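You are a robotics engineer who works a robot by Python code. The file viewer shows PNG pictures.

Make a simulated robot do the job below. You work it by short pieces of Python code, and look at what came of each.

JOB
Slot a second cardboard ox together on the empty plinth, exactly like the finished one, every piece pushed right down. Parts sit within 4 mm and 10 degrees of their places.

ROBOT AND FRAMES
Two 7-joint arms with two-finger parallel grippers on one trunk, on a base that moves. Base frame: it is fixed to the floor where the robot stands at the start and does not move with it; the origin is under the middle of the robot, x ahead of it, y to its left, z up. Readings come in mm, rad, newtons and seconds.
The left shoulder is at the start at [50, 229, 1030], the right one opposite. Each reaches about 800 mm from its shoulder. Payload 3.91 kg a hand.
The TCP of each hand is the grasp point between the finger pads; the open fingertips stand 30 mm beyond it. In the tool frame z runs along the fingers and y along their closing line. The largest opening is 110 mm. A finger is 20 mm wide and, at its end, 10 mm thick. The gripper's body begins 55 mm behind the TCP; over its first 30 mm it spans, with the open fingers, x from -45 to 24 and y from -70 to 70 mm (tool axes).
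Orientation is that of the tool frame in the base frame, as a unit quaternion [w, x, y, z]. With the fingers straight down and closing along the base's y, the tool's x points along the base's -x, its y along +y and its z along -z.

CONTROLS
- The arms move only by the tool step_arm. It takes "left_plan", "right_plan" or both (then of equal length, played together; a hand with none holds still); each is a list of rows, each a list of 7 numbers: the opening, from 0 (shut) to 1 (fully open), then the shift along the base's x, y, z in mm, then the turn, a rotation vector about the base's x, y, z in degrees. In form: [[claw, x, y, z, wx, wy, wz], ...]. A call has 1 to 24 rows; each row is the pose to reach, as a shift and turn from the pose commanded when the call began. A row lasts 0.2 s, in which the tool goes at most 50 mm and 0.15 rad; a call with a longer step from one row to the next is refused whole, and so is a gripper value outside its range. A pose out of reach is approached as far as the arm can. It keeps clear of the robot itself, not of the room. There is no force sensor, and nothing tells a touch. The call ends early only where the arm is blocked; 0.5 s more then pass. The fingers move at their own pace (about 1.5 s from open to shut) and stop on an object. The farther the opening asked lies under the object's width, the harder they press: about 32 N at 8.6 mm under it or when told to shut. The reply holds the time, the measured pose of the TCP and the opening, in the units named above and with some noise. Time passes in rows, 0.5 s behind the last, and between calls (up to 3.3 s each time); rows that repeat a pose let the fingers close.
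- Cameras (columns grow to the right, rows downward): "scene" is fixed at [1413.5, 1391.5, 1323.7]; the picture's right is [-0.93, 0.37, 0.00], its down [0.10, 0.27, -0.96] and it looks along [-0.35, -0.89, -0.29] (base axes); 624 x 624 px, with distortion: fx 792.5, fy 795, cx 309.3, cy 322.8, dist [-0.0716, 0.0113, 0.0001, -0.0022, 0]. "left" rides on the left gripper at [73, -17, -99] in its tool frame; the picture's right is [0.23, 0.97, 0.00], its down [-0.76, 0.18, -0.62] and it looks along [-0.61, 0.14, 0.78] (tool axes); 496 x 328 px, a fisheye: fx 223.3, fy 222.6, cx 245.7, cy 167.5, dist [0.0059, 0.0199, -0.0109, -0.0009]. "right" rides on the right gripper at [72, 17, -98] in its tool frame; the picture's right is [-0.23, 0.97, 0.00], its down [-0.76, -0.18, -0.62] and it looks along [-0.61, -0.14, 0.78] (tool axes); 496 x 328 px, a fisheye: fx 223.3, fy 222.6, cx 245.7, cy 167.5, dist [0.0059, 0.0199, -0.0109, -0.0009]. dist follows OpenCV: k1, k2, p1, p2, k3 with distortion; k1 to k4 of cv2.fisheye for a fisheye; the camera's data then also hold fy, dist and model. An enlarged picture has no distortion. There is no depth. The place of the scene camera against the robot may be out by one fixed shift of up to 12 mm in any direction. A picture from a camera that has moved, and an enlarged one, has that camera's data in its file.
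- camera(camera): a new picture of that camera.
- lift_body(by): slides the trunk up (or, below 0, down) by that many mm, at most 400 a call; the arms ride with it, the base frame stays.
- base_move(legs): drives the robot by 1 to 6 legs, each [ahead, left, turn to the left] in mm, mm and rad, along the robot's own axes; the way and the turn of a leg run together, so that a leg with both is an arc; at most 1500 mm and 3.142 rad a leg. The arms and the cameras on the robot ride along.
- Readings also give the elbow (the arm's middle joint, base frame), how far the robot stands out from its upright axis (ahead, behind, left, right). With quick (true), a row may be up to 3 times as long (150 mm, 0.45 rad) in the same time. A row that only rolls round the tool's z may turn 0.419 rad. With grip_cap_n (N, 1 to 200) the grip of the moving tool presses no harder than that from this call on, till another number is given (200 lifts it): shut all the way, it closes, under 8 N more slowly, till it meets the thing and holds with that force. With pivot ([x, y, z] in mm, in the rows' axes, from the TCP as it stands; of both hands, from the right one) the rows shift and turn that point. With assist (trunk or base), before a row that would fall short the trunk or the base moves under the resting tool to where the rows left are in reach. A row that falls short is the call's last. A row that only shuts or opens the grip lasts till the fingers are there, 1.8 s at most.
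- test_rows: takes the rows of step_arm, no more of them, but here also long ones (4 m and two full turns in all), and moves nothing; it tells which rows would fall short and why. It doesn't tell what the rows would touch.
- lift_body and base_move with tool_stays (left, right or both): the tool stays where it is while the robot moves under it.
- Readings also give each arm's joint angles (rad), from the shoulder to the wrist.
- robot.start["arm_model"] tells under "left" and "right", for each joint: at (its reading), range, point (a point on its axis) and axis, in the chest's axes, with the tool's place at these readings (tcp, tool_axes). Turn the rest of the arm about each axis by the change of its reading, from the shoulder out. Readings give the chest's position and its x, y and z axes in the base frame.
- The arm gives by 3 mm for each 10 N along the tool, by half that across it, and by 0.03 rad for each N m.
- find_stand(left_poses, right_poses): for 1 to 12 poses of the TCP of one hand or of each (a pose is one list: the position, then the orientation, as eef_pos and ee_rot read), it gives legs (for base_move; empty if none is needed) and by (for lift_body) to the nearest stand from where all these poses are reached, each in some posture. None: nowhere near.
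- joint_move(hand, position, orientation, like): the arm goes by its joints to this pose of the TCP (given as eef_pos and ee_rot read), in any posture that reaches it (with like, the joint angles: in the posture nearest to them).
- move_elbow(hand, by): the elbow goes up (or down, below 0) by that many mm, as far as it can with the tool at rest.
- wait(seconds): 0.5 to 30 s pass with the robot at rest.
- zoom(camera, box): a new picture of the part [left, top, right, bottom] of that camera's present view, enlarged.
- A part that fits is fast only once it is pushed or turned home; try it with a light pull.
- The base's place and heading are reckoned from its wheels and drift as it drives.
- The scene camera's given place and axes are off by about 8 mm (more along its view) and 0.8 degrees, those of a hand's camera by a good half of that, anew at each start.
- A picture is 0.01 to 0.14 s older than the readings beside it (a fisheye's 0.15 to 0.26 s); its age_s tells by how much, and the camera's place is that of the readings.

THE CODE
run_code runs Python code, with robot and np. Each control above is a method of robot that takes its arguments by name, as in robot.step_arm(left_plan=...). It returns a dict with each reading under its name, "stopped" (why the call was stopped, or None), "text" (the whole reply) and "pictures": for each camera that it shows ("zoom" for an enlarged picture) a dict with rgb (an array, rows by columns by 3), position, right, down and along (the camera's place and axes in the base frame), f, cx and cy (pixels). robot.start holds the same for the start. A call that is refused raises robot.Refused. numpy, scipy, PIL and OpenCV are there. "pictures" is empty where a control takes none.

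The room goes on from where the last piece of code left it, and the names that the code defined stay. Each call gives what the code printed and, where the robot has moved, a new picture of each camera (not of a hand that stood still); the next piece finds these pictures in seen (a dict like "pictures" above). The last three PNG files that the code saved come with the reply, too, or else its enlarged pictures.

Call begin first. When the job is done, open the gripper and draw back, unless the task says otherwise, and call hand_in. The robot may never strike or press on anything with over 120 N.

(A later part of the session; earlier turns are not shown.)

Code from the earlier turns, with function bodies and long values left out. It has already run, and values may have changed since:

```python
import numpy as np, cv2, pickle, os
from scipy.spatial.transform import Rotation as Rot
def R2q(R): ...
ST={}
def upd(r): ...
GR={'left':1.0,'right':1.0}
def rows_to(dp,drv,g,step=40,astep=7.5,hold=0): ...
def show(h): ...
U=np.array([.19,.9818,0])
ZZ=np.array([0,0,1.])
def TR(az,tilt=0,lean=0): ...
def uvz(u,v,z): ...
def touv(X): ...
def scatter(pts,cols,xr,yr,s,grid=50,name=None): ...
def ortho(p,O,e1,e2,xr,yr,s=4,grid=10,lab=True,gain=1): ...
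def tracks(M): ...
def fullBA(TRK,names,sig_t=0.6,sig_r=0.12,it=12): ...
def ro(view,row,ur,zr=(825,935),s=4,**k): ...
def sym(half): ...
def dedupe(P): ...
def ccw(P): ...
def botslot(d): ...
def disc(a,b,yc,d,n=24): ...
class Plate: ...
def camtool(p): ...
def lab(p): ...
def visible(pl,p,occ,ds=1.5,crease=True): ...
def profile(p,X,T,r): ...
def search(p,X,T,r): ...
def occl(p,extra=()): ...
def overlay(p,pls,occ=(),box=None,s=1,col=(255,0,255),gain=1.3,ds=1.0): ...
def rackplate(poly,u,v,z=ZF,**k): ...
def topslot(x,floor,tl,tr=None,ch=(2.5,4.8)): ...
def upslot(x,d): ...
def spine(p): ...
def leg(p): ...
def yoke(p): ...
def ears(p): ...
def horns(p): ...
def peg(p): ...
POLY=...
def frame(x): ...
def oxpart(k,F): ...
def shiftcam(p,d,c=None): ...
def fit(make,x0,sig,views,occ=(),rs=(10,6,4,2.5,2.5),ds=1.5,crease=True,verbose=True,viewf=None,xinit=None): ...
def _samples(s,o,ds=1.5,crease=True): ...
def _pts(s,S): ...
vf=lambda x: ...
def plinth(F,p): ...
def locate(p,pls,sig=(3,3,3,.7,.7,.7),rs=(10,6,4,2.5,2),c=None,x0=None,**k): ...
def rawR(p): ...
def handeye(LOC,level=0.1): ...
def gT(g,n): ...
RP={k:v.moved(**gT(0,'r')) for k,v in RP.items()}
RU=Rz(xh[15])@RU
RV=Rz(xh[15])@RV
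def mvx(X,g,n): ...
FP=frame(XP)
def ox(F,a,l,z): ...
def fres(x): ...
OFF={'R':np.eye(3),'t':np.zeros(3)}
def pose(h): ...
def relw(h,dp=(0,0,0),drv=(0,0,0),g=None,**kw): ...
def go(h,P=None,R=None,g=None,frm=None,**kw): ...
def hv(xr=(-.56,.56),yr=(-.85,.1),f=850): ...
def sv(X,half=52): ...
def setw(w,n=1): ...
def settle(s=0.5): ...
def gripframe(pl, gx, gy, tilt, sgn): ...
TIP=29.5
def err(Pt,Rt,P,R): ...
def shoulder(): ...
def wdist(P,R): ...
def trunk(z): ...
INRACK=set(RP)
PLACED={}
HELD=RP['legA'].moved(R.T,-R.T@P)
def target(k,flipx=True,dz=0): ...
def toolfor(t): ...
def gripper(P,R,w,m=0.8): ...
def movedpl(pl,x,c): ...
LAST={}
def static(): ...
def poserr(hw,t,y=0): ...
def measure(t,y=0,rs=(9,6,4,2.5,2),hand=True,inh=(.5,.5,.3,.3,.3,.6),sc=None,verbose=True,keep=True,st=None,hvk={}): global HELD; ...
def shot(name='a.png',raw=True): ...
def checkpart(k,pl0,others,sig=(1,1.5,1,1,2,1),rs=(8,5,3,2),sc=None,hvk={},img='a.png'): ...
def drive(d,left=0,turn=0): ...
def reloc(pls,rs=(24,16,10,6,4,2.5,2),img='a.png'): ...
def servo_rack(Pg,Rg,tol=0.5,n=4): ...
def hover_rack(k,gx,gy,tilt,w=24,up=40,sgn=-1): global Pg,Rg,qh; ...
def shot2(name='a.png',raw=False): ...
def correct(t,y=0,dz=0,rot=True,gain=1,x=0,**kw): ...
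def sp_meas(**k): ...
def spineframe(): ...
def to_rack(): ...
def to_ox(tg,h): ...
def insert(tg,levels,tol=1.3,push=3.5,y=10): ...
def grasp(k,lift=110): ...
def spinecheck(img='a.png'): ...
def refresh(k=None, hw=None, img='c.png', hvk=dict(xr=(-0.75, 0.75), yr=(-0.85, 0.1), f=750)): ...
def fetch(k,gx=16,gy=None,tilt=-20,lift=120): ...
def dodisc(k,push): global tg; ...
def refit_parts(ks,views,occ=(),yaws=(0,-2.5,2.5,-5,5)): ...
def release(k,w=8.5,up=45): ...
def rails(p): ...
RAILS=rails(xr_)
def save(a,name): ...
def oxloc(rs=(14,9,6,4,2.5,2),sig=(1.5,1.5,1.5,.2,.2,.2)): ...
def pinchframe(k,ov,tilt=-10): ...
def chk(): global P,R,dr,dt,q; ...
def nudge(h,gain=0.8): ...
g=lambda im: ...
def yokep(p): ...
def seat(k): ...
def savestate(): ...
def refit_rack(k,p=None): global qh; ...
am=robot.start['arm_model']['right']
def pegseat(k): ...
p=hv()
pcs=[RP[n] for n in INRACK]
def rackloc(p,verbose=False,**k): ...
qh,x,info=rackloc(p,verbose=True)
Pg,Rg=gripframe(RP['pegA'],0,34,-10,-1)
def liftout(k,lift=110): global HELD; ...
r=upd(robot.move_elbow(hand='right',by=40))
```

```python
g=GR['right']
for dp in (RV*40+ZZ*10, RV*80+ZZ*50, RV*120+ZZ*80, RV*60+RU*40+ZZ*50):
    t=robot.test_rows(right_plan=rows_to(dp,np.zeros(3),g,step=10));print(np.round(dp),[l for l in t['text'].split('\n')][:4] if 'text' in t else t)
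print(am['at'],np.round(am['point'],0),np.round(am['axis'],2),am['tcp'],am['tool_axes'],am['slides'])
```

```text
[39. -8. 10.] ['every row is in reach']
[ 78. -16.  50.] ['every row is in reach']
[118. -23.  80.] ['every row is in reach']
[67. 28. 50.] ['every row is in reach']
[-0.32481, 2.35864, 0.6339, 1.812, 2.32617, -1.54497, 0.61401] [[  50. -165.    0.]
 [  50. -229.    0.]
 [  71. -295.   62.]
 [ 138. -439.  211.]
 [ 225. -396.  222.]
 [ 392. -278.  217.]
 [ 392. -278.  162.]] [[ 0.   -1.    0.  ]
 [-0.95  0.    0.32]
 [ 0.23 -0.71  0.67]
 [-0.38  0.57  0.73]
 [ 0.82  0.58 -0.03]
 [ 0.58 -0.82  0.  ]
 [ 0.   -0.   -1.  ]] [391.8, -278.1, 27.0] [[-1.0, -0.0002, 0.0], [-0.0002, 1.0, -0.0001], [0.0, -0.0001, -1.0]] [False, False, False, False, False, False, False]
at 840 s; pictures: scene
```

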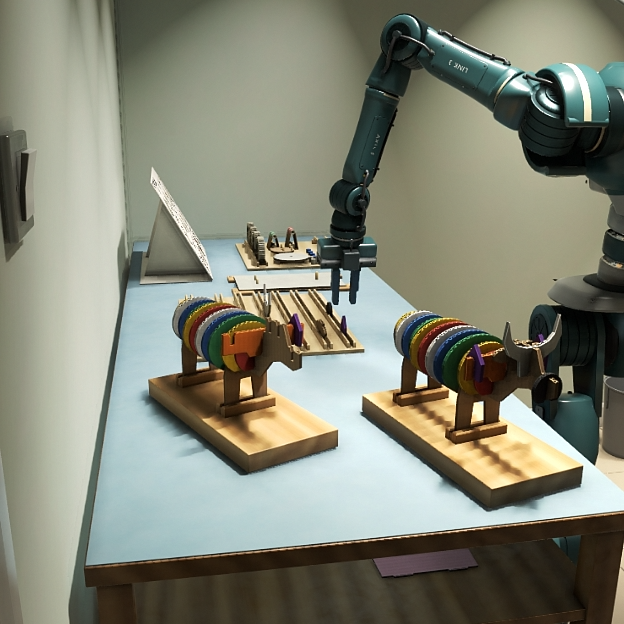

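```python
relw('right',RV*120+ZZ*80,step_=15);settle();show('right')
from scipy.optimize import least_squares
AT=np.array(am['at']);RG=np.array(am['range']);PT=np.array(am['point'],float);AX=np.array(am['axis'],float);AX/=np.linalg.norm(AX,axis=1,keepdims=True)
def fk(q):
    R=np.eye(3);t=np.zeros(3);el=None
    for i in range(7):
        if i==3: el=R@PT[3]+t
        Ri=Rot.from_rotvec(AX[i]*(q[i]-AT[i])).as_matrix();t=t+R@(PT[i]-Ri@PT[i]);R=R@Ri
    C=OFF['R']@np.array(ST['chest axes']).T;c=OFF['R']@np.array(ST['chest position'])+OFF['t']
    return C@(R@np.array(am['tcp'])+t)+c,C@R@np.array(am['tool_axes']).T,C@el+c
print(fk(ST['right_joint angles']))
def ik(P,R,q1,q0):
    f=lambda x:(lambda o:np.r_[o[0]-P,200*Rot.from_matrix(o[1]@R.T).as_rotvec()])(fk(np.r_[q1,x]))
    s=least_squares(f,q0[1:]);return np.r_[q1,s.x],np.abs(s.fun).max()
for tilt in(0,8):
  Pk,Rk=gripframe(RP['pegA'],0,34,tilt,-1)
  for h in(0,100):
    print('tilt',tilt,'h',h);q=np.array([0.6,2.3,-2.4,1.7,-0.4,0.5,1.3])
    for q1 in(0.6,0.3,0,-0.3,-0.6,-0.9):
        q,e=ik(Pk+ZZ*h,Rk,q1,q);print('  ',q.round(2),'%.1f'%e,fk(q)[2].round())
```

```text
right [ 891.037  -25.967 1011.6  ] x [-0.186 -0.967  0.176] y [-0.982  0.189  0.   ] z [-0.033 -0.172 -0.984] w 24.2 q [ 0.86  2.49 -2.3   1.51 -0.76  0.68  1.57] elb [712.5, 94.9, 1414.6] chest [316.2, 318.8, 1271.4] t 843.2
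(array([ 889.336,  -25.412, 1011.053]), array([[-0.188, -0.982, -0.034],
       [-0.967,  0.191, -0.17 ],
       [ 0.173,  0.001, -0.985]]), array([ 709.573,   97.051, 1416.223]))
tilt 0 h 0
   [ 0.6   1.56 -3.14  1.72  1.69  0.94 -0.19] 9.0 [ 852.  245. 1258.]
   [ 0.3   1.24 -3.14  1.68  1.93  1.3  -0.11] 1.4 [ 841.  274. 1169.]
   [ 0.    0.5  -3.65  1.67  2.68  1.89  0.4 ] 0.0 [ 703.  273. 1005.]
   [-0.3   0.15 -3.99  1.67  3.28  1.97  0.9 ] 0.0 [590. 209. 984.]
   [-0.6  -0.04 -4.31  1.67  3.73  1.84  1.26] 0.0 [ 520.  143. 1020.]
   [-0.9  -0.12 -4.63  1.67  4.05  1.62  1.5 ] 0.0 [ 486.   86. 1080.]
tilt 0 h 100
   [ 0.6   2.38 -2.67  1.82  0.57  0.48  0.33] 0.0 [ 740.  143. 1441.]
   [ 0.3   1.99 -2.76  1.82  1.25  0.83 -0.11] 0.0 [ 821.  212. 1380.]
   [ 0.    1.78 -2.66  1.82  1.46  1.06 -0.17] 0.0 [ 846.  243. 1328.]
   [-0.3   1.71 -2.44  1.82  1.54  1.16 -0.18] 0.0 [ 853.  254. 1304.]
   [-0.6   1.67 -2.18  1.82  1.57  1.2  -0.18] 0.0 [ 855.  259. 1291.]
   [-0.9   1.66 -1.91  1.82  1.6   1.24 -0.18] 0.0 [ 856.  262. 1282.]
tilt 8 h 0
   [ 0.6   1.6  -3.14  1.72  1.62  1.   -0.17] 21.0 [ 851.  238. 1268.]
   [ 0.3   1.25 -3.14  1.68  1.91  1.36 -0.11] 16.3 [ 842.  272. 1173.]
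   [ 0.    0.75 -3.38  1.57  2.43  1.87  0.18] 0.0 [ 758.  260. 1048.]
   [-0.3   0.23 -3.86  1.57  3.28  2.04  0.8 ] 0.0 [614. 204. 991.]
   [-0.6  -0.   -4.23  1.57  3.82  1.88  1.19] 0.0 [ 531.  139. 1021.]
   [-0.9  -0.1  -4.57  1.57  4.18  1.64  1.4 ] 0.0 [ 491.   84. 1081.]
tilt 8 h 100
   [ 0.6   2.21 -2.86  1.72  0.91  0.8   0.06] 0.0 [ 774.  156. 1410.]
   [ 0.3   1.59 -3.14  1.73  1.58  1.4  -0.17] 2.0 [ 851.  239. 1271.]
   [ 0.    1.52 -2.9   1.72  1.64  1.48 -0.16] 0.0 [ 850.  241. 1251.]
   [-0.3   1.55 -2.58  1.72  1.61  1.45 -0.17] 0.0 [ 850.  239. 1259.]
   [-0.6   1.55 -2.27  1.72  1.6   1.44 -0.17] 0.0 [ 850.  238. 1262.]
   [-0.9   1.56 -1.96  1.72  1.6   1.43 -0.17] 0.0 [ 850.  237. 1263.]
at 843 s; pictures: scene, right
```

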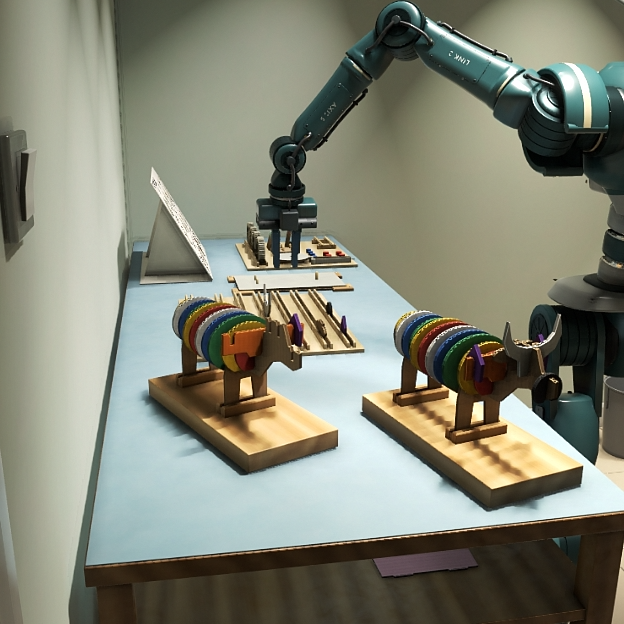

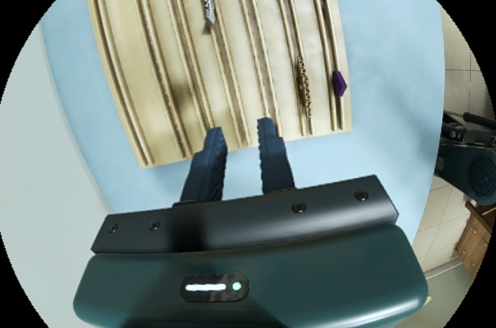

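```python
def fkc(q):
    R=np.eye(3);t=np.zeros(3);el=None
    for i in range(7):
        if i==3: el=R@PT[3]+t
        Ri=Rot.from_rotvec(AX[i]*(q[i]-AT[i])).as_matrix();t=t+R@(PT[i]-Ri@PT[i]);R=R@Ri
    return R@np.array(am['tcp'])+t,R@np.array(am['tool_axes']).T,el
MID=RG.mean(1)
def bestq(P,R,us,zt,starts=([0.2,2.2,-2.0,1.8,-0.6,0.4,1.8],[-0.8,1.6,-2.1,1.5,1.5,1.2,0])):
    C=OFF['R']@np.array(ST['chest axes']).T;c=OFF['R']@np.array(ST['chest position'])+OFF['t'];c=c+U*(us-touv(shoulder())[0]);c[2]=zt
    Pc=C.T@(P-c);Rc_=C.T@R;out=[]
    def f(q):
        o=fkc(q);m=np.minimum(q-RG[:,0],RG[:,1]-q)
        return np.r_[o[0]-Pc,200*Rot.from_matrix(o[1]@Rc_.T).as_rotvec(),1.0*np.exp(-4*m)]
    for s in starts:
        q=least_squares(f,s,max_nfev=40).x;m=np.minimum(q-RG[:,0],RG[:,1]-q).min();out.append((m if np.abs(f(q)[:6]).max()<0.5 else -9,q,(C@fkc(q)[2]+c)[2]))
    return max(out,key=lambda o:o[0])
import time;t0=time.time()
for k,gx,gy,tilts in(('pegA',0,34,(0,-10,-20)),):
  for us in(260,340,420):
    for zt in(1180,1235,1271):
      s=''
      for tilt in tilts:
        Pk,Rk=gripframe(RP[k],gx,gy,tilt,-1)
        s+=' | t%d '%tilt+' '.join('%.2f(e%d)'%(lambda o:(o[0],o[2]))(bestq(Pk+ZZ*h,Rk,us,zt)) for h in(0,70))
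      print(k,us,zt,s)
print(time.time()-t0)
```

```text
pegA 260 1180  | t0 0.34(e1316) 0.26(e1332) | t-10 0.30(e1334) 0.16(e1344) | t-20 0.28(e1350) 0.08(e1365)
pegA 260 1235  | t0 0.42(e1339) 0.32(e1377) | t-10 0.38(e1355) 0.28(e1395) | t-20 0.37(e1362) 0.26(e1415)
pegA 260 1271  | t0 0.49(e1347) 0.37(e1397) | t-10 0.45(e1358) 0.33(e1415) | t-20 0.45(e1357) 0.31(e1417)
pegA 340 1180  | t0 0.49(e1263) 0.44(e1289) | t-10 0.42(e1290) 0.36(e1315) | t-20 0.37(e1308) 0.30(e1329)
pegA 340 1235  | t0 0.57(e1287) 0.48(e1325) | t-10 0.50(e1312) 0.40(e1353) | t-20 0.45(e1325) 0.35(e1370)
pegA 340 1271  | t0 0.63(e1299) 0.52(e1343) | t-10 0.57(e1321) 0.44(e1370) | t-20 0.53(e1328) 0.40(e1387)
pegA 420 1180  | t0 0.47(e1194) 0.37(e1211) | t-10 0.52(e1225) 0.42(e1247) | t-20 0.52(e1252) 0.46(e1281)
pegA 420 1235  | t0 0.54(e1226) 0.45(e1254) | t-10 0.59(e1253) 0.50(e1286) | t-20 0.60(e1275) 0.50(e1314)
pegA 420 1271  | t0 0.57(e1244) 0.50(e1277) | t-10 0.63(e1269) 0.55(e1307) | t-20 0.67(e1287) 0.55(e1332)
17.929922580718994
at 843 s; pictures: none, as the robot has not moved
```

```python
relw('right',RV*20+ZZ*40,step_=15);settle();show('right')
us=touv(shoulder())[0];zt=ST['chest position'][2]
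Pj=uvz(120,830,1050);Rj=TR(258.8,-10)
m,qj,e=bestq(Pj,Rj,us,zt);print(m,qj.round(2),e)
q0=np.array(ST['right_joint angles'])
for s in np.linspace(0,1,9):
    P_,R_,e_=fk(q0+(qj-q0)*s);print(touv(P_).round(),touv(P_+R_[:,2]*30).round(),touv(e_).round())
```

```text
right [ 907.639  -30.659 1052.2  ] x [-0.186 -0.967  0.176] y [-0.982  0.189  0.   ] z [-0.033 -0.172 -0.984] w 24.2 q [ 0.79  2.5  -2.23  1.44 -0.68  0.79  1.5 ] elb [707.3, 106.7, 1429.1] chest [316.3, 319.2, 1272.1] t 844.8
0.40662663142183453 [-0.71  1.78 -2.16  1.66  1.42  1.12  0.09] 1315.2900993285364
[ 142.  898. 1052.] [ 137.  897. 1023.] [ 240.  676. 1431.]
[ 172.  888. 1060.] [ 168.  886. 1031.] [ 283.  697. 1446.]
[ 197.  876. 1060.] [ 193.  870. 1031.] [ 326.  717. 1450.]
[ 213.  862. 1055.] [ 210.  855. 1026.] [ 366.  734. 1442.]
[ 220.  849. 1046.] [ 218.  841. 1017.] [ 400.  750. 1425.]
[ 214.  840. 1036.] [ 213.  831. 1008.] [ 425.  763. 1401.]
[ 196.  833. 1031.] [ 194.  827. 1002.] [ 440.  774. 1372.]
[ 164.  830. 1034.] [ 161.  827. 1004.] [ 445.  782. 1343.]
[ 120.  830. 1050.] [ 115.  830. 1020.] [ 440.  787. 1315.]
at 845 s; pictures: scene, right
```

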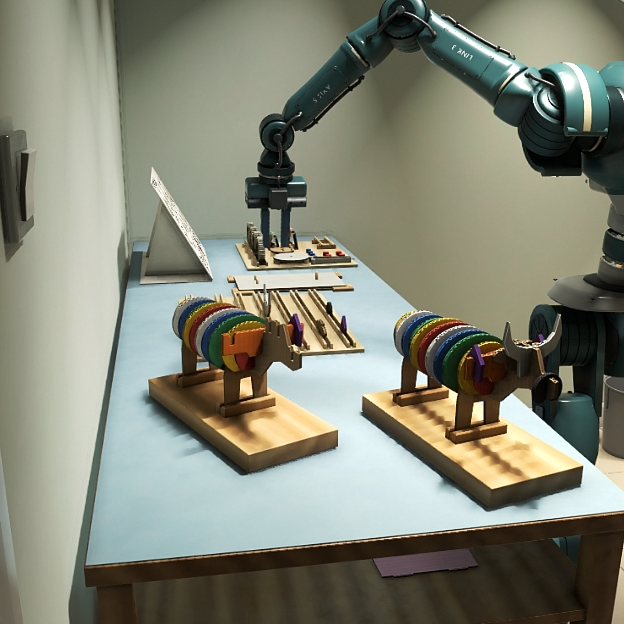

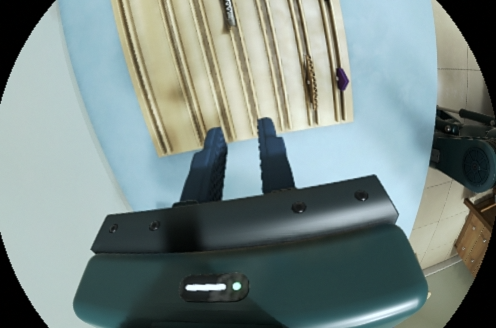

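```python
def jmove(P,R,like):
    Po=OFF['R'].T@(P-OFF['t']);Ro=OFF['R'].T@R
    r=upd(robot.joint_move(hand='right',position=[float(x) for x in Po],orientation=[float(x) for x in R2q(Ro)],like=[float(x) for x in like]));print('jmove',r['stopped']);return r
jmove(Pj,Rj,qj);settle();show('right')
hover_rack('pegA',0,34,-10);show('right')
save(overlay(qh,[RP[n] for n in INRACK]+list(RAILS),ds=3,gain=1.4),'c.png')
```

```text
jmove None
right [ 837.543  -39.391 1050.   ] x [-0.192 -0.966  0.175] y [-0.981  0.194 -0.   ] z [-0.034 -0.172 -0.984] w 24.2 q [-0.67  1.79 -2.18  1.66  1.4   1.11  0.09] elb [855.2, 279.9, 1322.8] chest [316.3, 319.2, 1271.6] t 848.7
 hover err [-1.8  0.1 -1. ] [-0.28  0.29 -0.01] inl 0.88 wd 418
right [772.928  -5.721 933.9  ] x [-0.192 -0.967  0.167] y [-0.981  0.195  0.001] z [-0.033 -0.164 -0.986] w 24.2 q [-0.54  1.69 -2.    1.84  1.68  0.81 -0.23] elb [856.5, 262.6, 1289.6] chest [316.3, 319.2, 1271.6] t 851.6
at 852 s; pictures: scene, right, c.png
```

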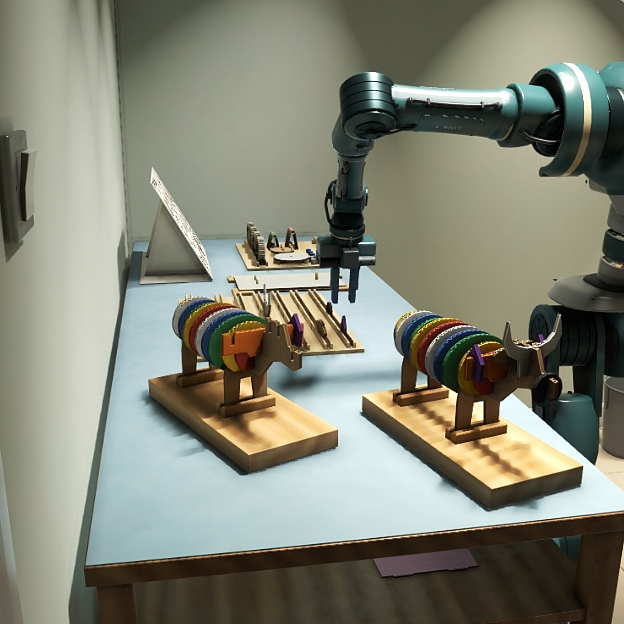

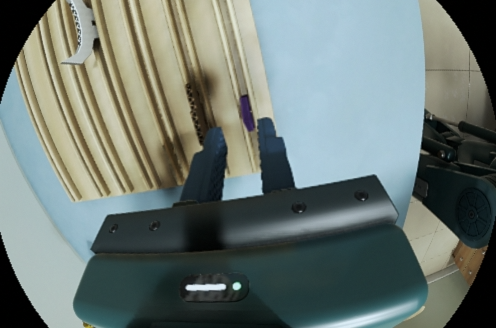

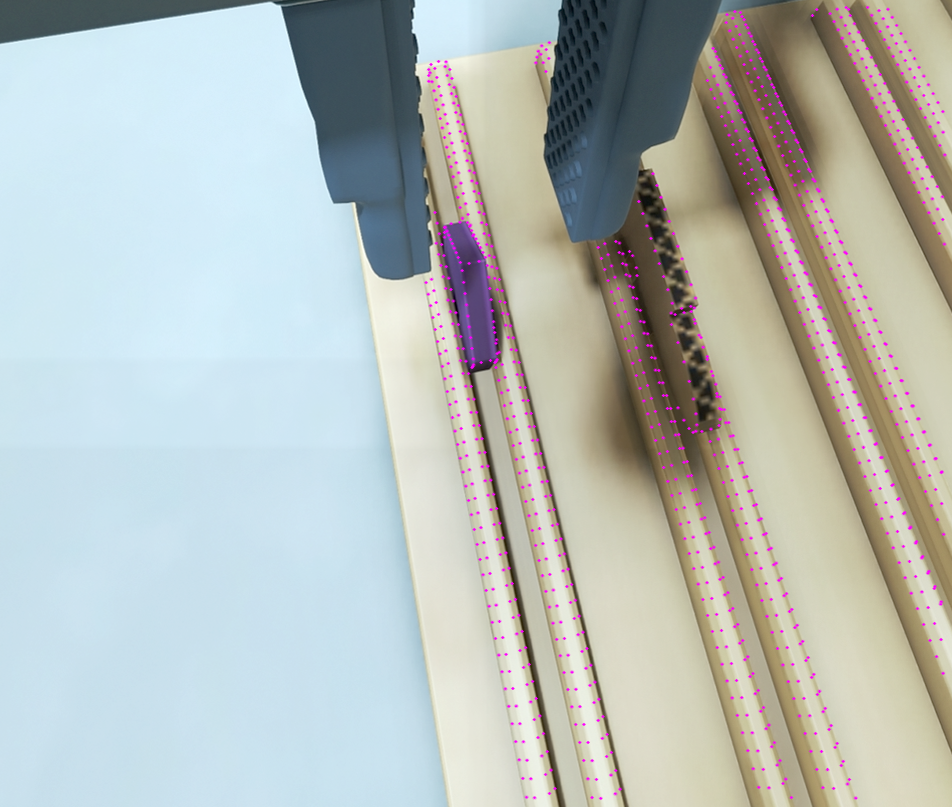

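```python
grasp('pegA',110);show('right')
```

```text
rack err uvz [-0.63 -0.19 -0.28] rot [ 0.14 -0.15 -0.02] n 811 med 0.38 inl 0.84 loc [ 0.2  0.   0.2 -0.1 -0.  -0.1]
 width 5.3
 gripped; piece moved [ 0.01  0.   -0.03  0.01 -0.   -0.  ] inl 0.84 tip on piece [[ 0.7 34.1  0.2]]
right [ 772.028   -5.721 1003.5  ] x [-0.191 -0.966  0.174] y [-0.981  0.195  0.001] z [-0.035 -0.171 -0.985] w 5.4 q [-0.62  1.82 -2.08  1.93  1.56  0.94 -0.18] elb [852.5, 284.4, 1323.5] chest [316.2, 319.3, 1271.6] t 857.8
at 858 s; pictures: scene, right, c.png
```

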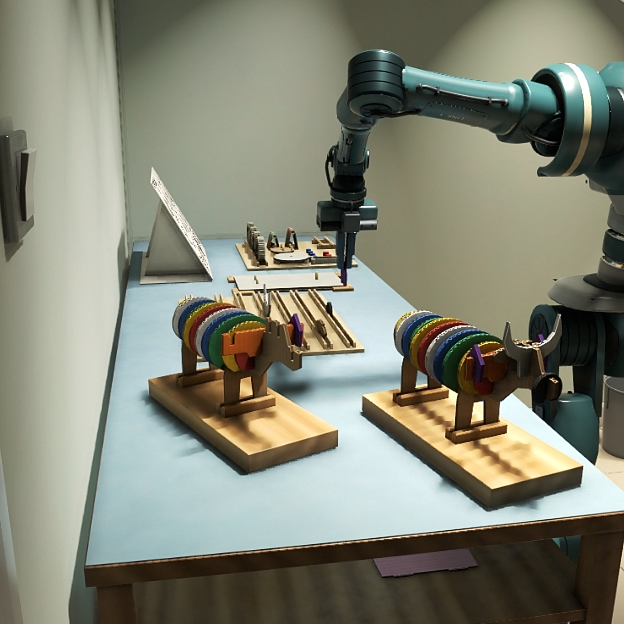

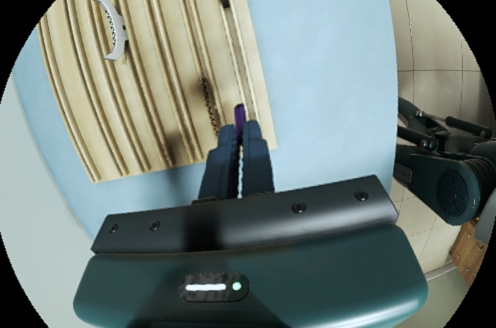

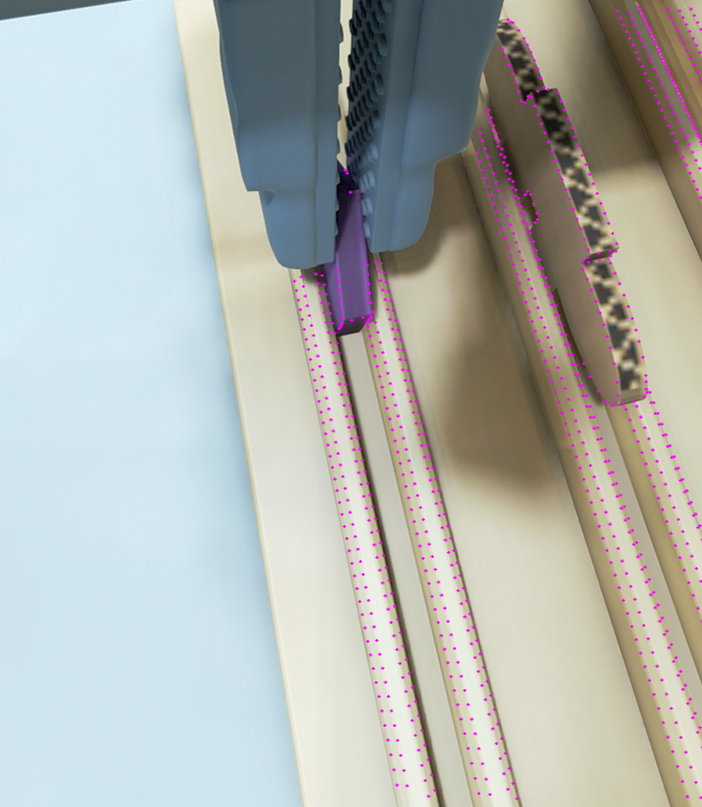

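```python
tg=seat('pegA');tg=tg.moved(Rot.from_rotvec(FP[1]*np.radians(0.7)).as_matrix(),c=tg.W([0,14,0])[0]);print(poserr(tg,oxpart('pegA',spineframe()),14))
Pt,Rt=toolfor(tg.moved(t=ZZ*36));print(Pt,wdist(Pt,Rt))
go('right',uvz(150,900,1070),TR(262,-10));show('right')
go('right',uvz(330,1000,1100),TR(274,-10));show('right')
go('right',[Pt[0],Pt[1],1098],Rt);settle();show('right')
d,r=measure(tg,y=10,rs=(14,9,6,4,2.5,2),inh=(1,.6,.3,.3,.3,.6),sc=[tg.O+ZZ*50,ox(FP,180,0,110)]);shot('c.png')
```

```text
(array([-0.268, -0.585,  1.78 ]), array([-0.703,  0.075, -0.087]))
[1119.119  395.684 1062.673] 568.6466383242216
right [ 912.436  -23.357 1070.1  ] x [-0.136 -0.975  0.177] y [-0.99   0.139  0.006] z [-0.03  -0.174 -0.984] w 5.3 q [-0.7   1.84 -2.13  1.46  1.26  1.14  0.31] elb [855.1, 294.1, 1330.9] chest [316.3, 319.2, 1271.6] t 859.5
right [1044.963  133.904 1099.4  ] x [ 0.066 -0.983  0.171] y [-0.998 -0.067 -0.001] z [ 0.013 -0.17  -0.985] w 5.3 q [-0.83  2.13 -1.73  1.27  0.93  1.11  0.69] elb [839.8, 368.7, 1371.9] chest [316.4, 319.3, 1272.4] t 861.3
right [1118.243  397.038 1099.3  ] x [ 0.209 -0.963  0.169] y [-0.977 -0.215 -0.013] z [ 0.049 -0.162 -0.986] w 5.3 q [-0.89  2.28 -1.03  0.89  0.29  1.14  1.42] elb [824.2, 422.7, 1384.2] chest [317.2, 318.6, 1271.1] t 864.3
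 piece a,l,z [ 1.71  0.52 71.51] rot [0.06 0.26 0.11] | tool [ 0.05  0.08 -0.41  0.11 -0.02  0.07] inhand [ 0.06  0.12  0.13  0.08 -0.12  0.02] sc [ 0.09  0.13 -0.08] n 4540 med 0.41 inl 0.84
at 864 s; pictures: scene, right, c.png
```

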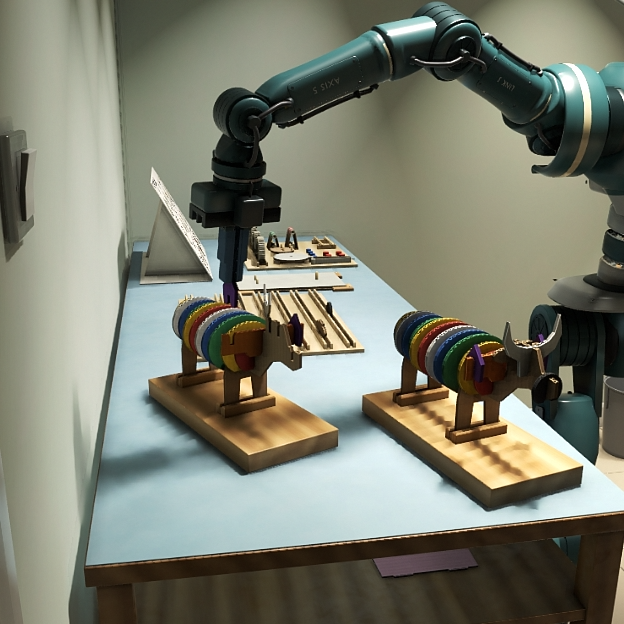

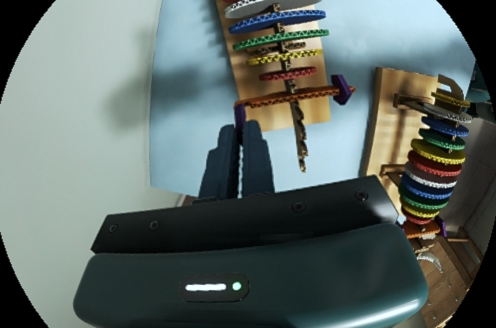

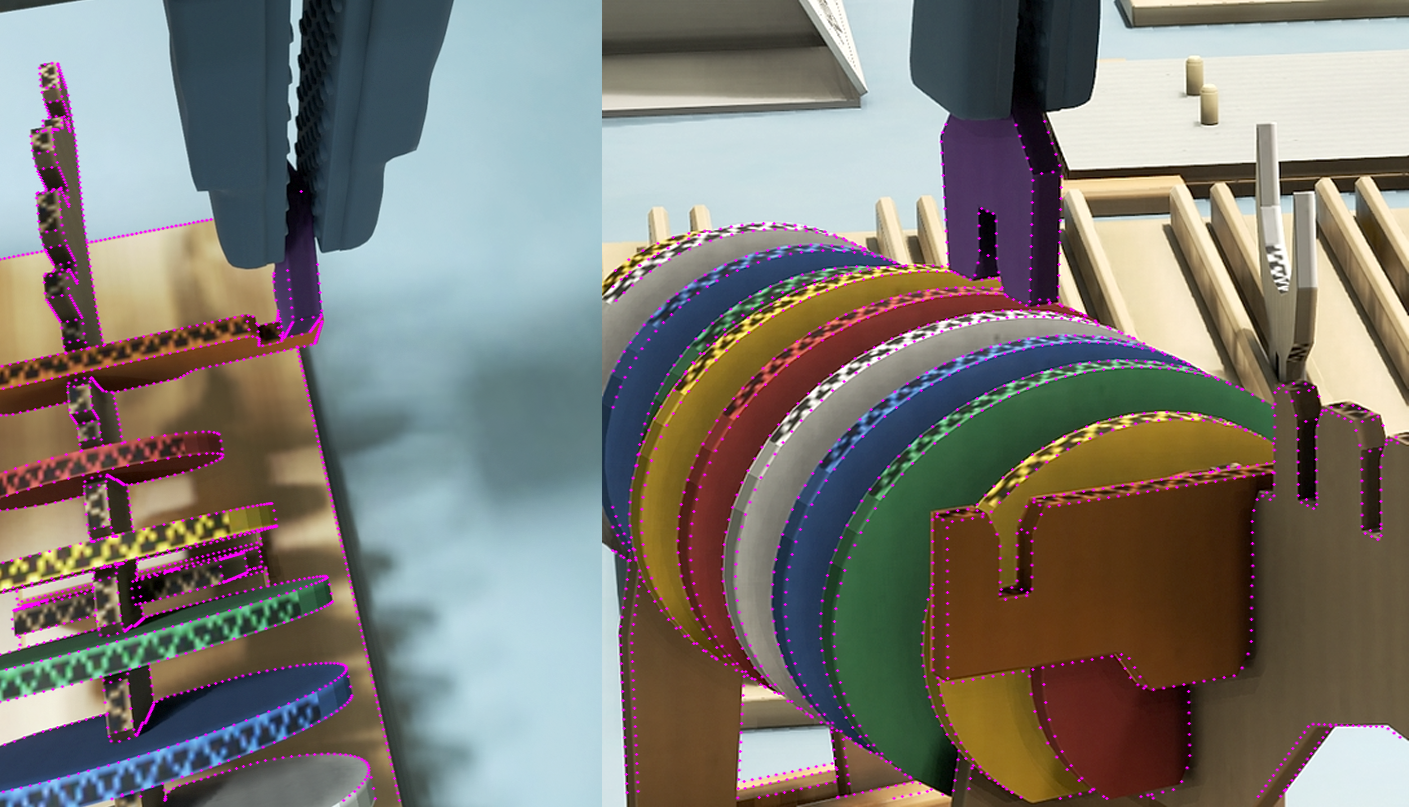

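```python
refit_parts(['yoke','pegB'],LAST['vs'],gripper(LAST['P'],LAST['R'],LAST['w'],m=1.5)+[LAST['hw']],yaws=(0,))
tg=seat('pegA');tg=tg.moved(Rot.from_rotvec(FP[1]*np.radians(0.7)).as_matrix(),c=tg.W([0,14,0])[0]);d=poserr(LAST['hw'],tg,10)[0];print(d)
correct(tg,y=10,dz=36-d[2],gain=0.8,step_=6,hold=1);settle()
d,r=measure(tg,y=10)
d=insert(tg,[27,18,9,3],tol=0.9,push=0.6)
shot('c.png')
```

```text
yoke a,l,z [-0.1  -0.52 -0.02] rot [-1.97 -0.07 -0.21] n 712 inl 0.85
   pegB a,l,z [-0.05 -0.16  0.18] rot [-0.03 -0.29  0.16] n 220 inl 0.87
[ 1.744  0.465 71.197]
 piece a,l,z [-0.15 -1.12 35.41] rot [ 0.23  0.06 -0.11] | tool [ 0.19  0.15  0.49  0.18 -0.08 -0.  ] inhand [ 0.05  0.02 -0.02  0.08  0.1  -0.06] sc [ 0.08  0.22 -0.07] n 2903 med 0.39 inl 0.84
 piece a,l,z [-0.01  0.42 34.37] rot [-0.15 -0.27 -0.1 ] | tool [ 1.06 -0.03 -0.34  0.14 -0.02  0.  ] inhand [ 0.07 -0.07  0.05  0.04  0.01 -0.05] sc [ 0.07  0.21 -0.07] n 2875 med 0.38 inl 0.85
 piece a,l,z [-0.08  0.48 27.41] rot [-0.11 -0.29 -0.02] | tool [ 0.95 -0.35 -0.38  0.2  -0.02  0.  ] inhand [ 0.03  0.03 -0.03  0.05  0.08 -0.03] sc [ 0.06 -0.11 -0.1 ] n 2896 med 0.37 inl 0.85
 piece a,l,z [ 0.45  0.45 17.58] rot [-0.12 -0.29 -0.07] | tool [ 0.68  1.04 -1.    0.17 -0.09  0.04] inhand [-0.   -0.    0.03 -0.04 -0.02 -0.03] sc [ 0.03  0.14 -0.06] n 2844 med 0.40 inl 0.85
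 piece a,l,z [0.06 0.14 9.25] rot [-0.18 -0.26 -0.03] | tool [ 0.74  0.45 -0.54  0.15 -0.05  0.07] inhand [ 0.04 -0.08  0.02  0.   -0.    0.05] sc [ 0.05  0.38 -0.  ] n 2782 med 0.39 inl 0.85
 piece a,l,z [ 0.18 -0.19  2.16] rot [-0.08 -0.28  0.06] | tool [ 0.94 -0.39 -0.91  0.12 -0.02 -0.01] inhand [ 0.01  0.27 -0.11 -0.01  0.14 -0.05] sc [ 0.09  0.08 -0.12] n 2725 med 0.42 inl 0.86
 piece a,l,z [-0.34 -0.9   0.79] rot [-0.24 -0.31  0.02] | tool [ 0.8  -0.51 -0.76  0.18 -0.06  0.  ] inhand [-0.01  0.01  0.05 -0.04 -0.06 -0.02] sc [ 0.23  0.2  -0.12] n 2354 med 0.52 inl 0.81
at 876 s; pictures: scene, right, c.png
```

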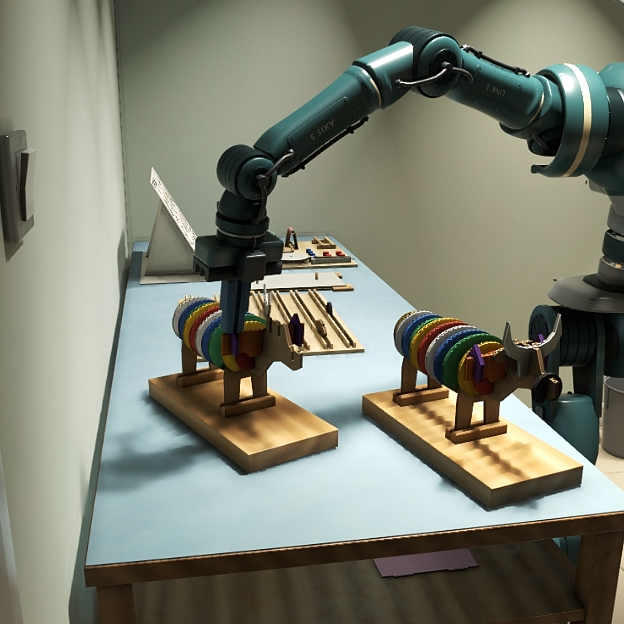

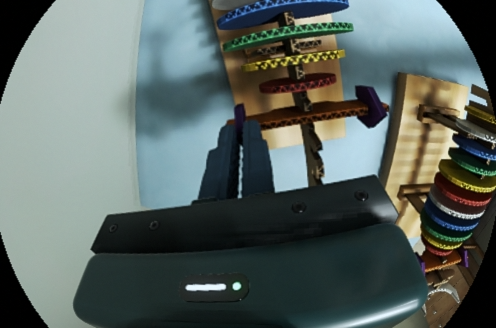

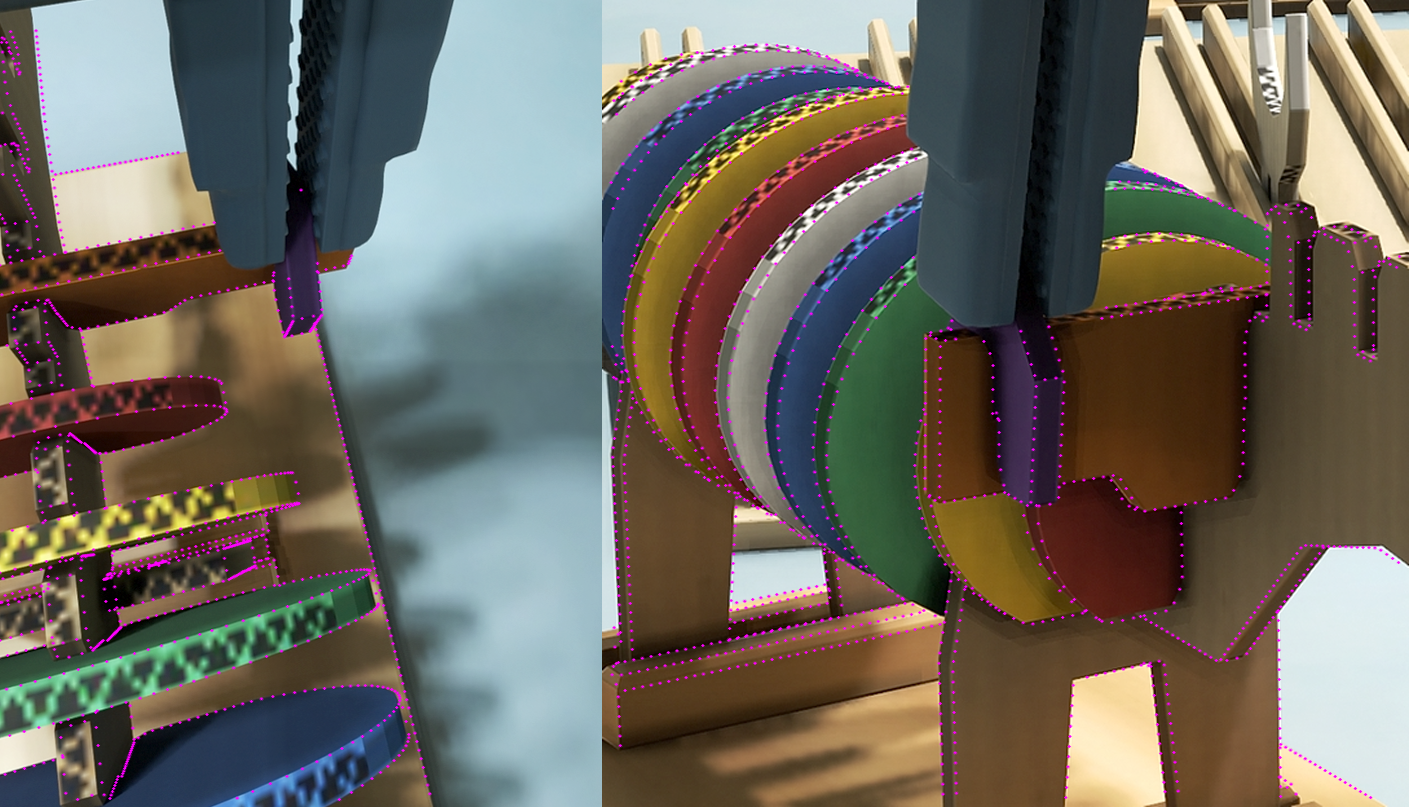

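```python
relw('right',FP[2]*0.7+FP[1]*0.2-ZZ*1.8,step_=0.6,hold=1);settle()
d,r=measure(tg,y=10)
refit_parts(['yoke','pegB'],LAST['vs'],gripper(LAST['P'],LAST['R'],LAST['w'],m=1.5)+[LAST['hw']],yaws=(0,))
print(poserr(LAST['hw'],seat('pegA'),14));LAST['st']=static();shot('c.png')
```

```text
piece a,l,z [-0.01  0.24 -1.88] rot [ 0.18 -0.22  0.02] | tool [ 1.83 -0.1  -1.29  0.1   0.27 -0.14] inhand [-0.12  0.27 -0.16  0.04  0.09  0.03] sc [ 0.35  0.06 -0.19] n 2477 med 0.51 inl 0.79
   yoke a,l,z [-0.09 -0.7  -0.39] rot [-1.54 -0.16 -0.81] n 264 inl 0.72
Traceback (most recent call last):
  File "code139", line 3, in <module>
    refit_parts(['yoke','pegB'],LAST['vs'],gripper(LAST['P'],LAST['R'],LAST['w'],m=1.5)+[LAST['hw']],yaws=(0,))
    ~~~~~~~~~~~^^^^^^^^^^^^^^^^^^^^^^^^^^^^^^^^^^^^^^^^^^^^^^^^^^^^^^^^^^^^^^^^^^^^^^^^^^^^^^^^^^^^^^^^^^^^^^^^
ValueError: need at least one array to concatenate
at 878 s; pictures: scene, 2604_zoom.png, 2605_zoom.png, 2606_zoom.png
```

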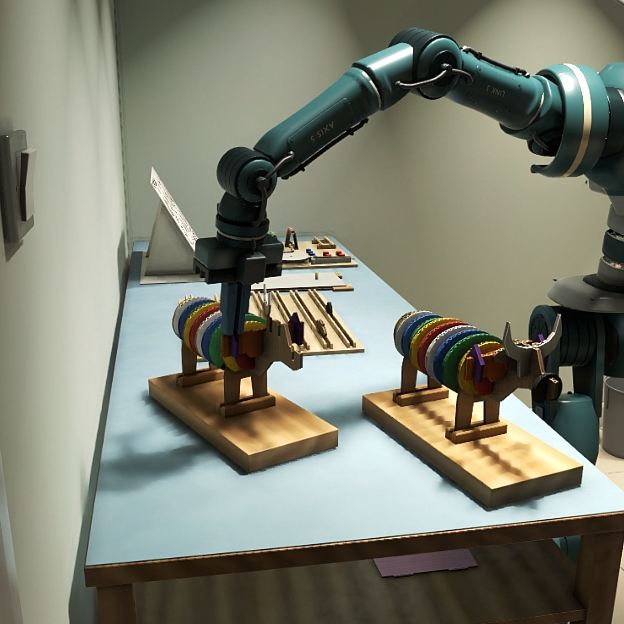

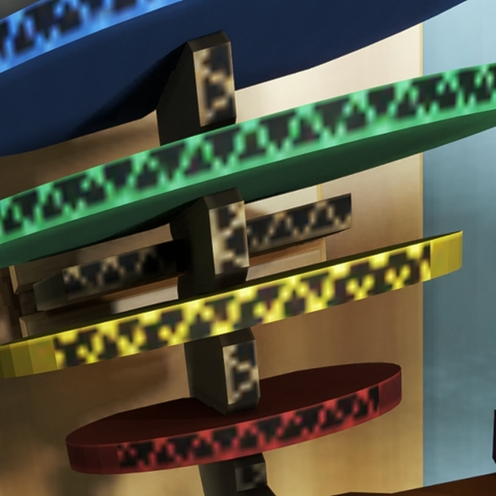

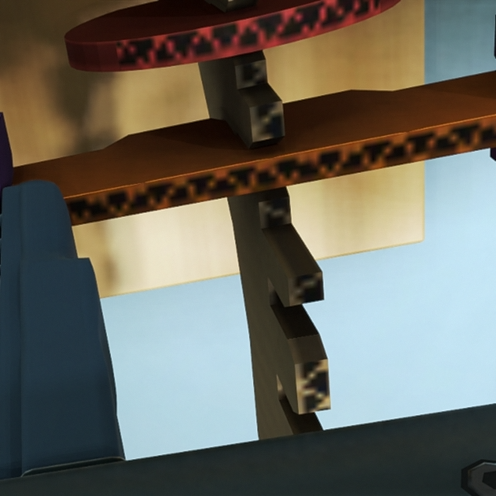

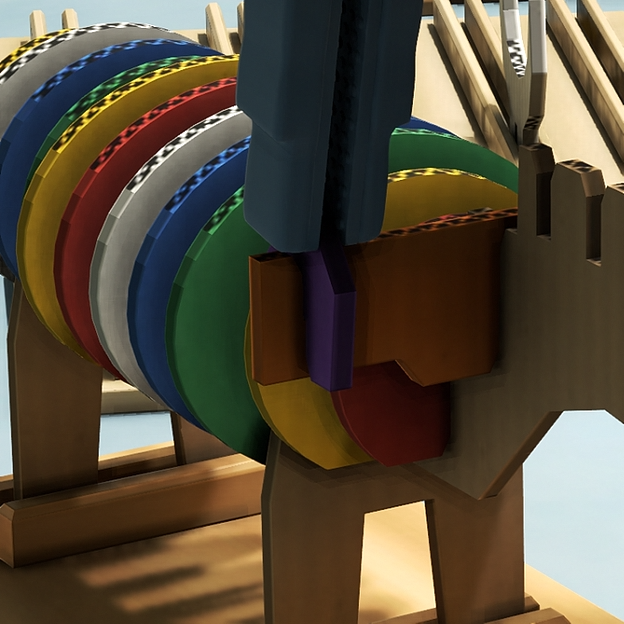

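```python
hw=LAST['hw'];setw(10);settle()
relw('right',ZZ*24,step_=3);relw('right',ZZ*26,step_=8);settle()
PLACED['pegA']=hw
y=PLACED['yoke'];t=seat('yoke');PLACED['yoke']=t;PLACED['pegB']=seat('pegB')
SCS=[ox(FP,10,0,115),ox(FP,205,0,115)]
refresh(img=None)
oc=gripper(LAST['P'],LAST['R'],LAST['w'],m=1.5)
for i in range(2): refit_parts(['yoke','pegA','pegB'],LAST['vs'],oc,yaws=(0,))
LAST['st']=static();LAST['vs']=[LAST['vs'][0],LAST['vs'][2]];shot('c.png');savestate()
```

```text
spine at rear/front leg [array([ 0.42, -0.05, -0.59]), array([ 0.42,  0.02, -0.25])] rot [ 0.09  0.13 -0.03] inl 0.82
   yoke a,l,z [-0.18 -0.02  0.06] rot [ 0.12 -0.09 -0.41] n 585 inl 0.81
   pegA a,l,z [ 0.19 -0.08 -0.06] rot [-0.14  0.11 -0.22] n 268 inl 0.79
   pegB a,l,z [ 0.07 -0.31 -0.15] rot [-0.15  0.1   0.42] n 212 inl 0.89
   yoke a,l,z [-0.18 -0.02  0.07] rot [ 0.13 -0.08 -0.42] n 589 inl 0.81
   pegA a,l,z [ 0.2  -0.07 -0.05] rot [-0.11  0.18 -0.17] n 271 inl 0.76
   pegB a,l,z [ 0.1  -0.34 -0.17] rot [-0.15  0.08  0.44] n 213 inl 0.86
at 883 s; pictures: scene, right, c.png
```

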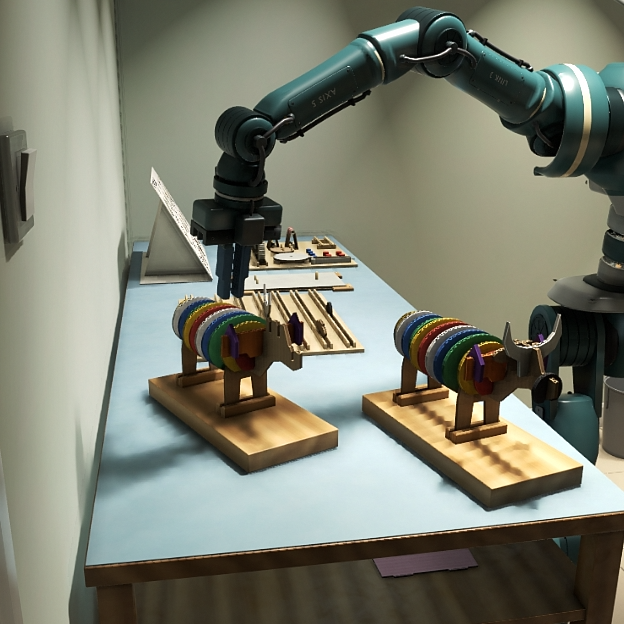

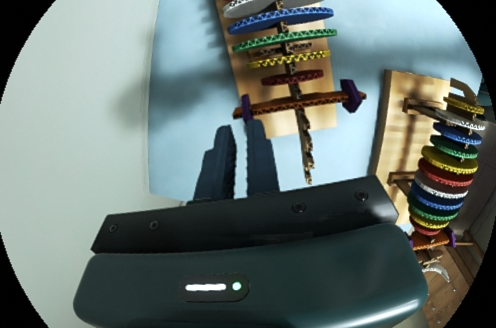

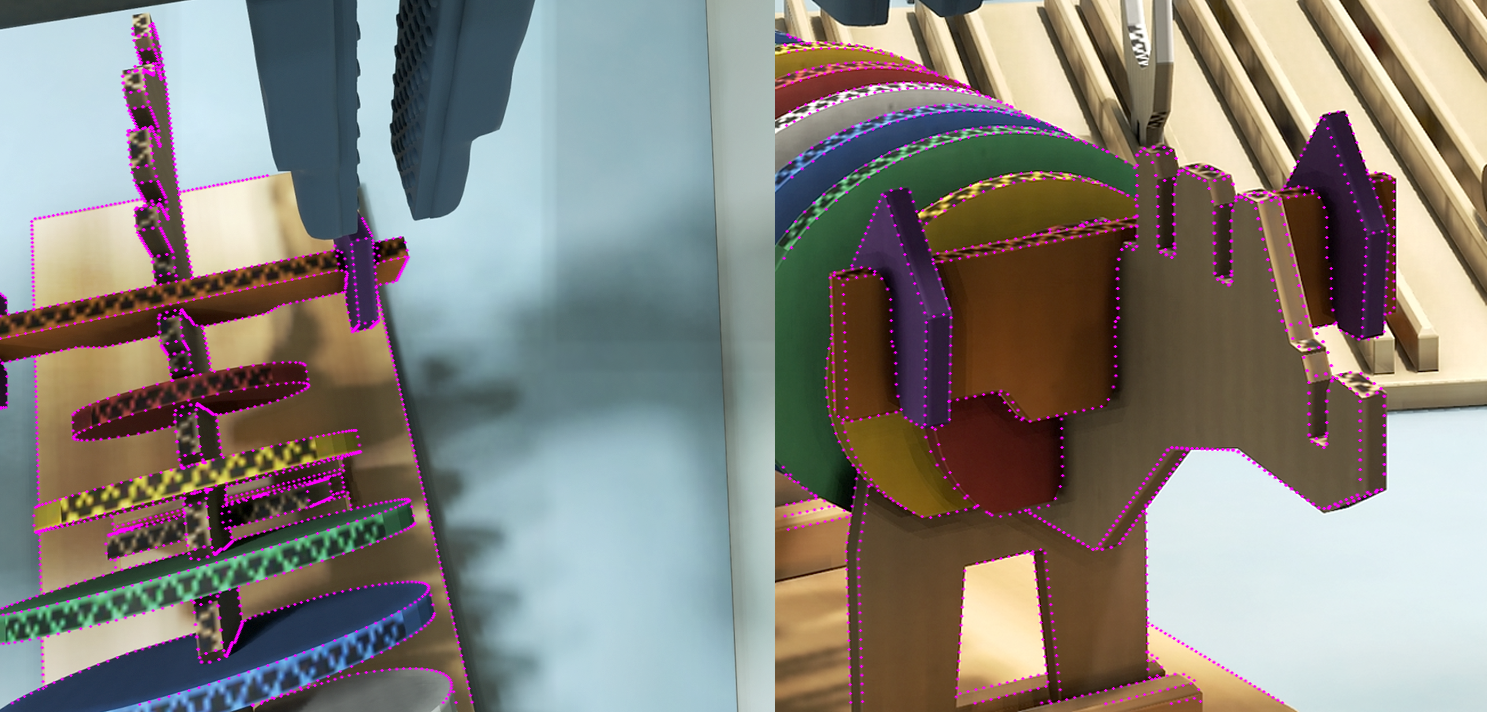

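```python
relw('right',ZZ*25,step_=15)
zt=ST['chest position'][2]
for k,gy in(('ears',21),('muzzle',20),('horns',22)):
    Pk,Rk=gripframe(RP[k],16,gy,-20,-1);Pt,Rt=gripframe(seat(k),16,gy,-20,-1)
    for us in(340,420):
        print(k,us,'rack wd %.0f'%wdist(Pk,Rk),[(lambda o:'%.2f q1 %.2f e%d'%(o[0],o[1][0],o[2]))(bestq(P_,R_,us,zt)) for P_,R_ in((Pk,Rk),(Pk+ZZ*110,Rk),(Pt,Rt),(Pt+ZZ*70,Rt))])
show('right')
```

```text
ears 340 rack wd 432 ['0.68 q1 -0.10 e1336', '0.42 q1 -0.46 e1407', '0.76 q1 0.92 e1305', '0.70 q1 0.94 e1318']
ears 420 rack wd 432 ['0.72 q1 -0.42 e1288', '0.61 q1 -0.50 e1359', '0.54 q1 0.88 e1347', '0.48 q1 1.20 e1321']
muzzle 340 rack wd 483 ['0.63 q1 -0.52 e1247', '0.51 q1 -0.62 e1305', '0.91 q1 0.48 e1285', '0.81 q1 0.46 e1315']
muzzle 420 rack wd 483 ['0.51 q1 -0.64 e1196', '0.41 q1 -0.74 e1241', '0.69 q1 0.94 e1314', '0.60 q1 0.91 e1336']
horns 340 rack wd 572 ['0.61 q1 -0.54 e1232', '0.51 q1 -0.62 e1290', '0.81 q1 0.83 e1301', '0.74 q1 0.78 e1322']
horns 420 rack wd 572 ['0.43 q1 -0.72 e1181', '0.35 q1 -0.80 e1228', '0.59 q1 1.03 e1324', '0.52 q1 1.09 e1331']
right [1118.143  395.538 1100.5  ] x [ 0.198 -0.963  0.181] y [-0.978 -0.207 -0.029] z [ 0.066 -0.172 -0.983] w 10.7 q [-0.73  2.23 -0.93  0.92  0.    1.1   1.55] elb [824.6, 397.5, 1394.9] chest [316.8, 316.8, 1269.5] t 883.4
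at 883 s; pictures: scene, right
```

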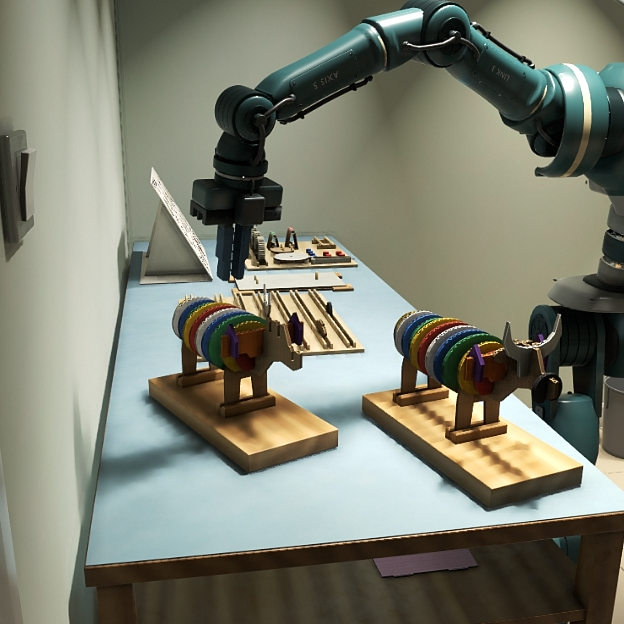

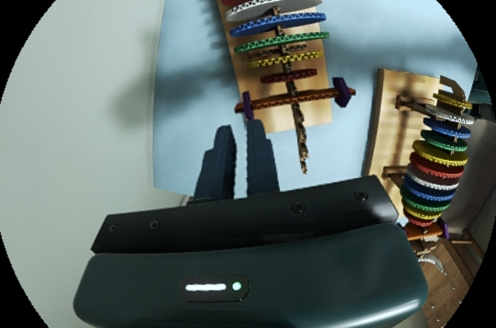

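```python
go('right',[1060,385,1105],TR(282,-10));
drive(-80);settle()
reloc(static(),img='c.png');show('right')
```

```text
drive None [298.1, 243.2, 1.373] [ 341.75   479.699 1270.78 ]
fit [ 0.22  0.91 -1.24  0.11 -0.09  0.02] sd [0.14 0.12 0.13 0.04 0.04 0.03] n 1251/1312 med 0.37 inl 0.86
shoulder now [ 341.076  480.078 1270.3  ] yaw off 0.04207891252132671
right [1045.008  309.011 1107.2  ] x [ 0.21  -0.962  0.173] y [-0.977 -0.212  0.004] z [ 0.032 -0.169 -0.985] w 10.7 q [-0.56  2.39 -1.04  1.29 -0.    0.96  1.54] elb [779.2, 320.4, 1447.8] chest [300.8, 239.7, 1270.3] t 887.1
at 887 s; pictures: scene, right, left, c.png
```

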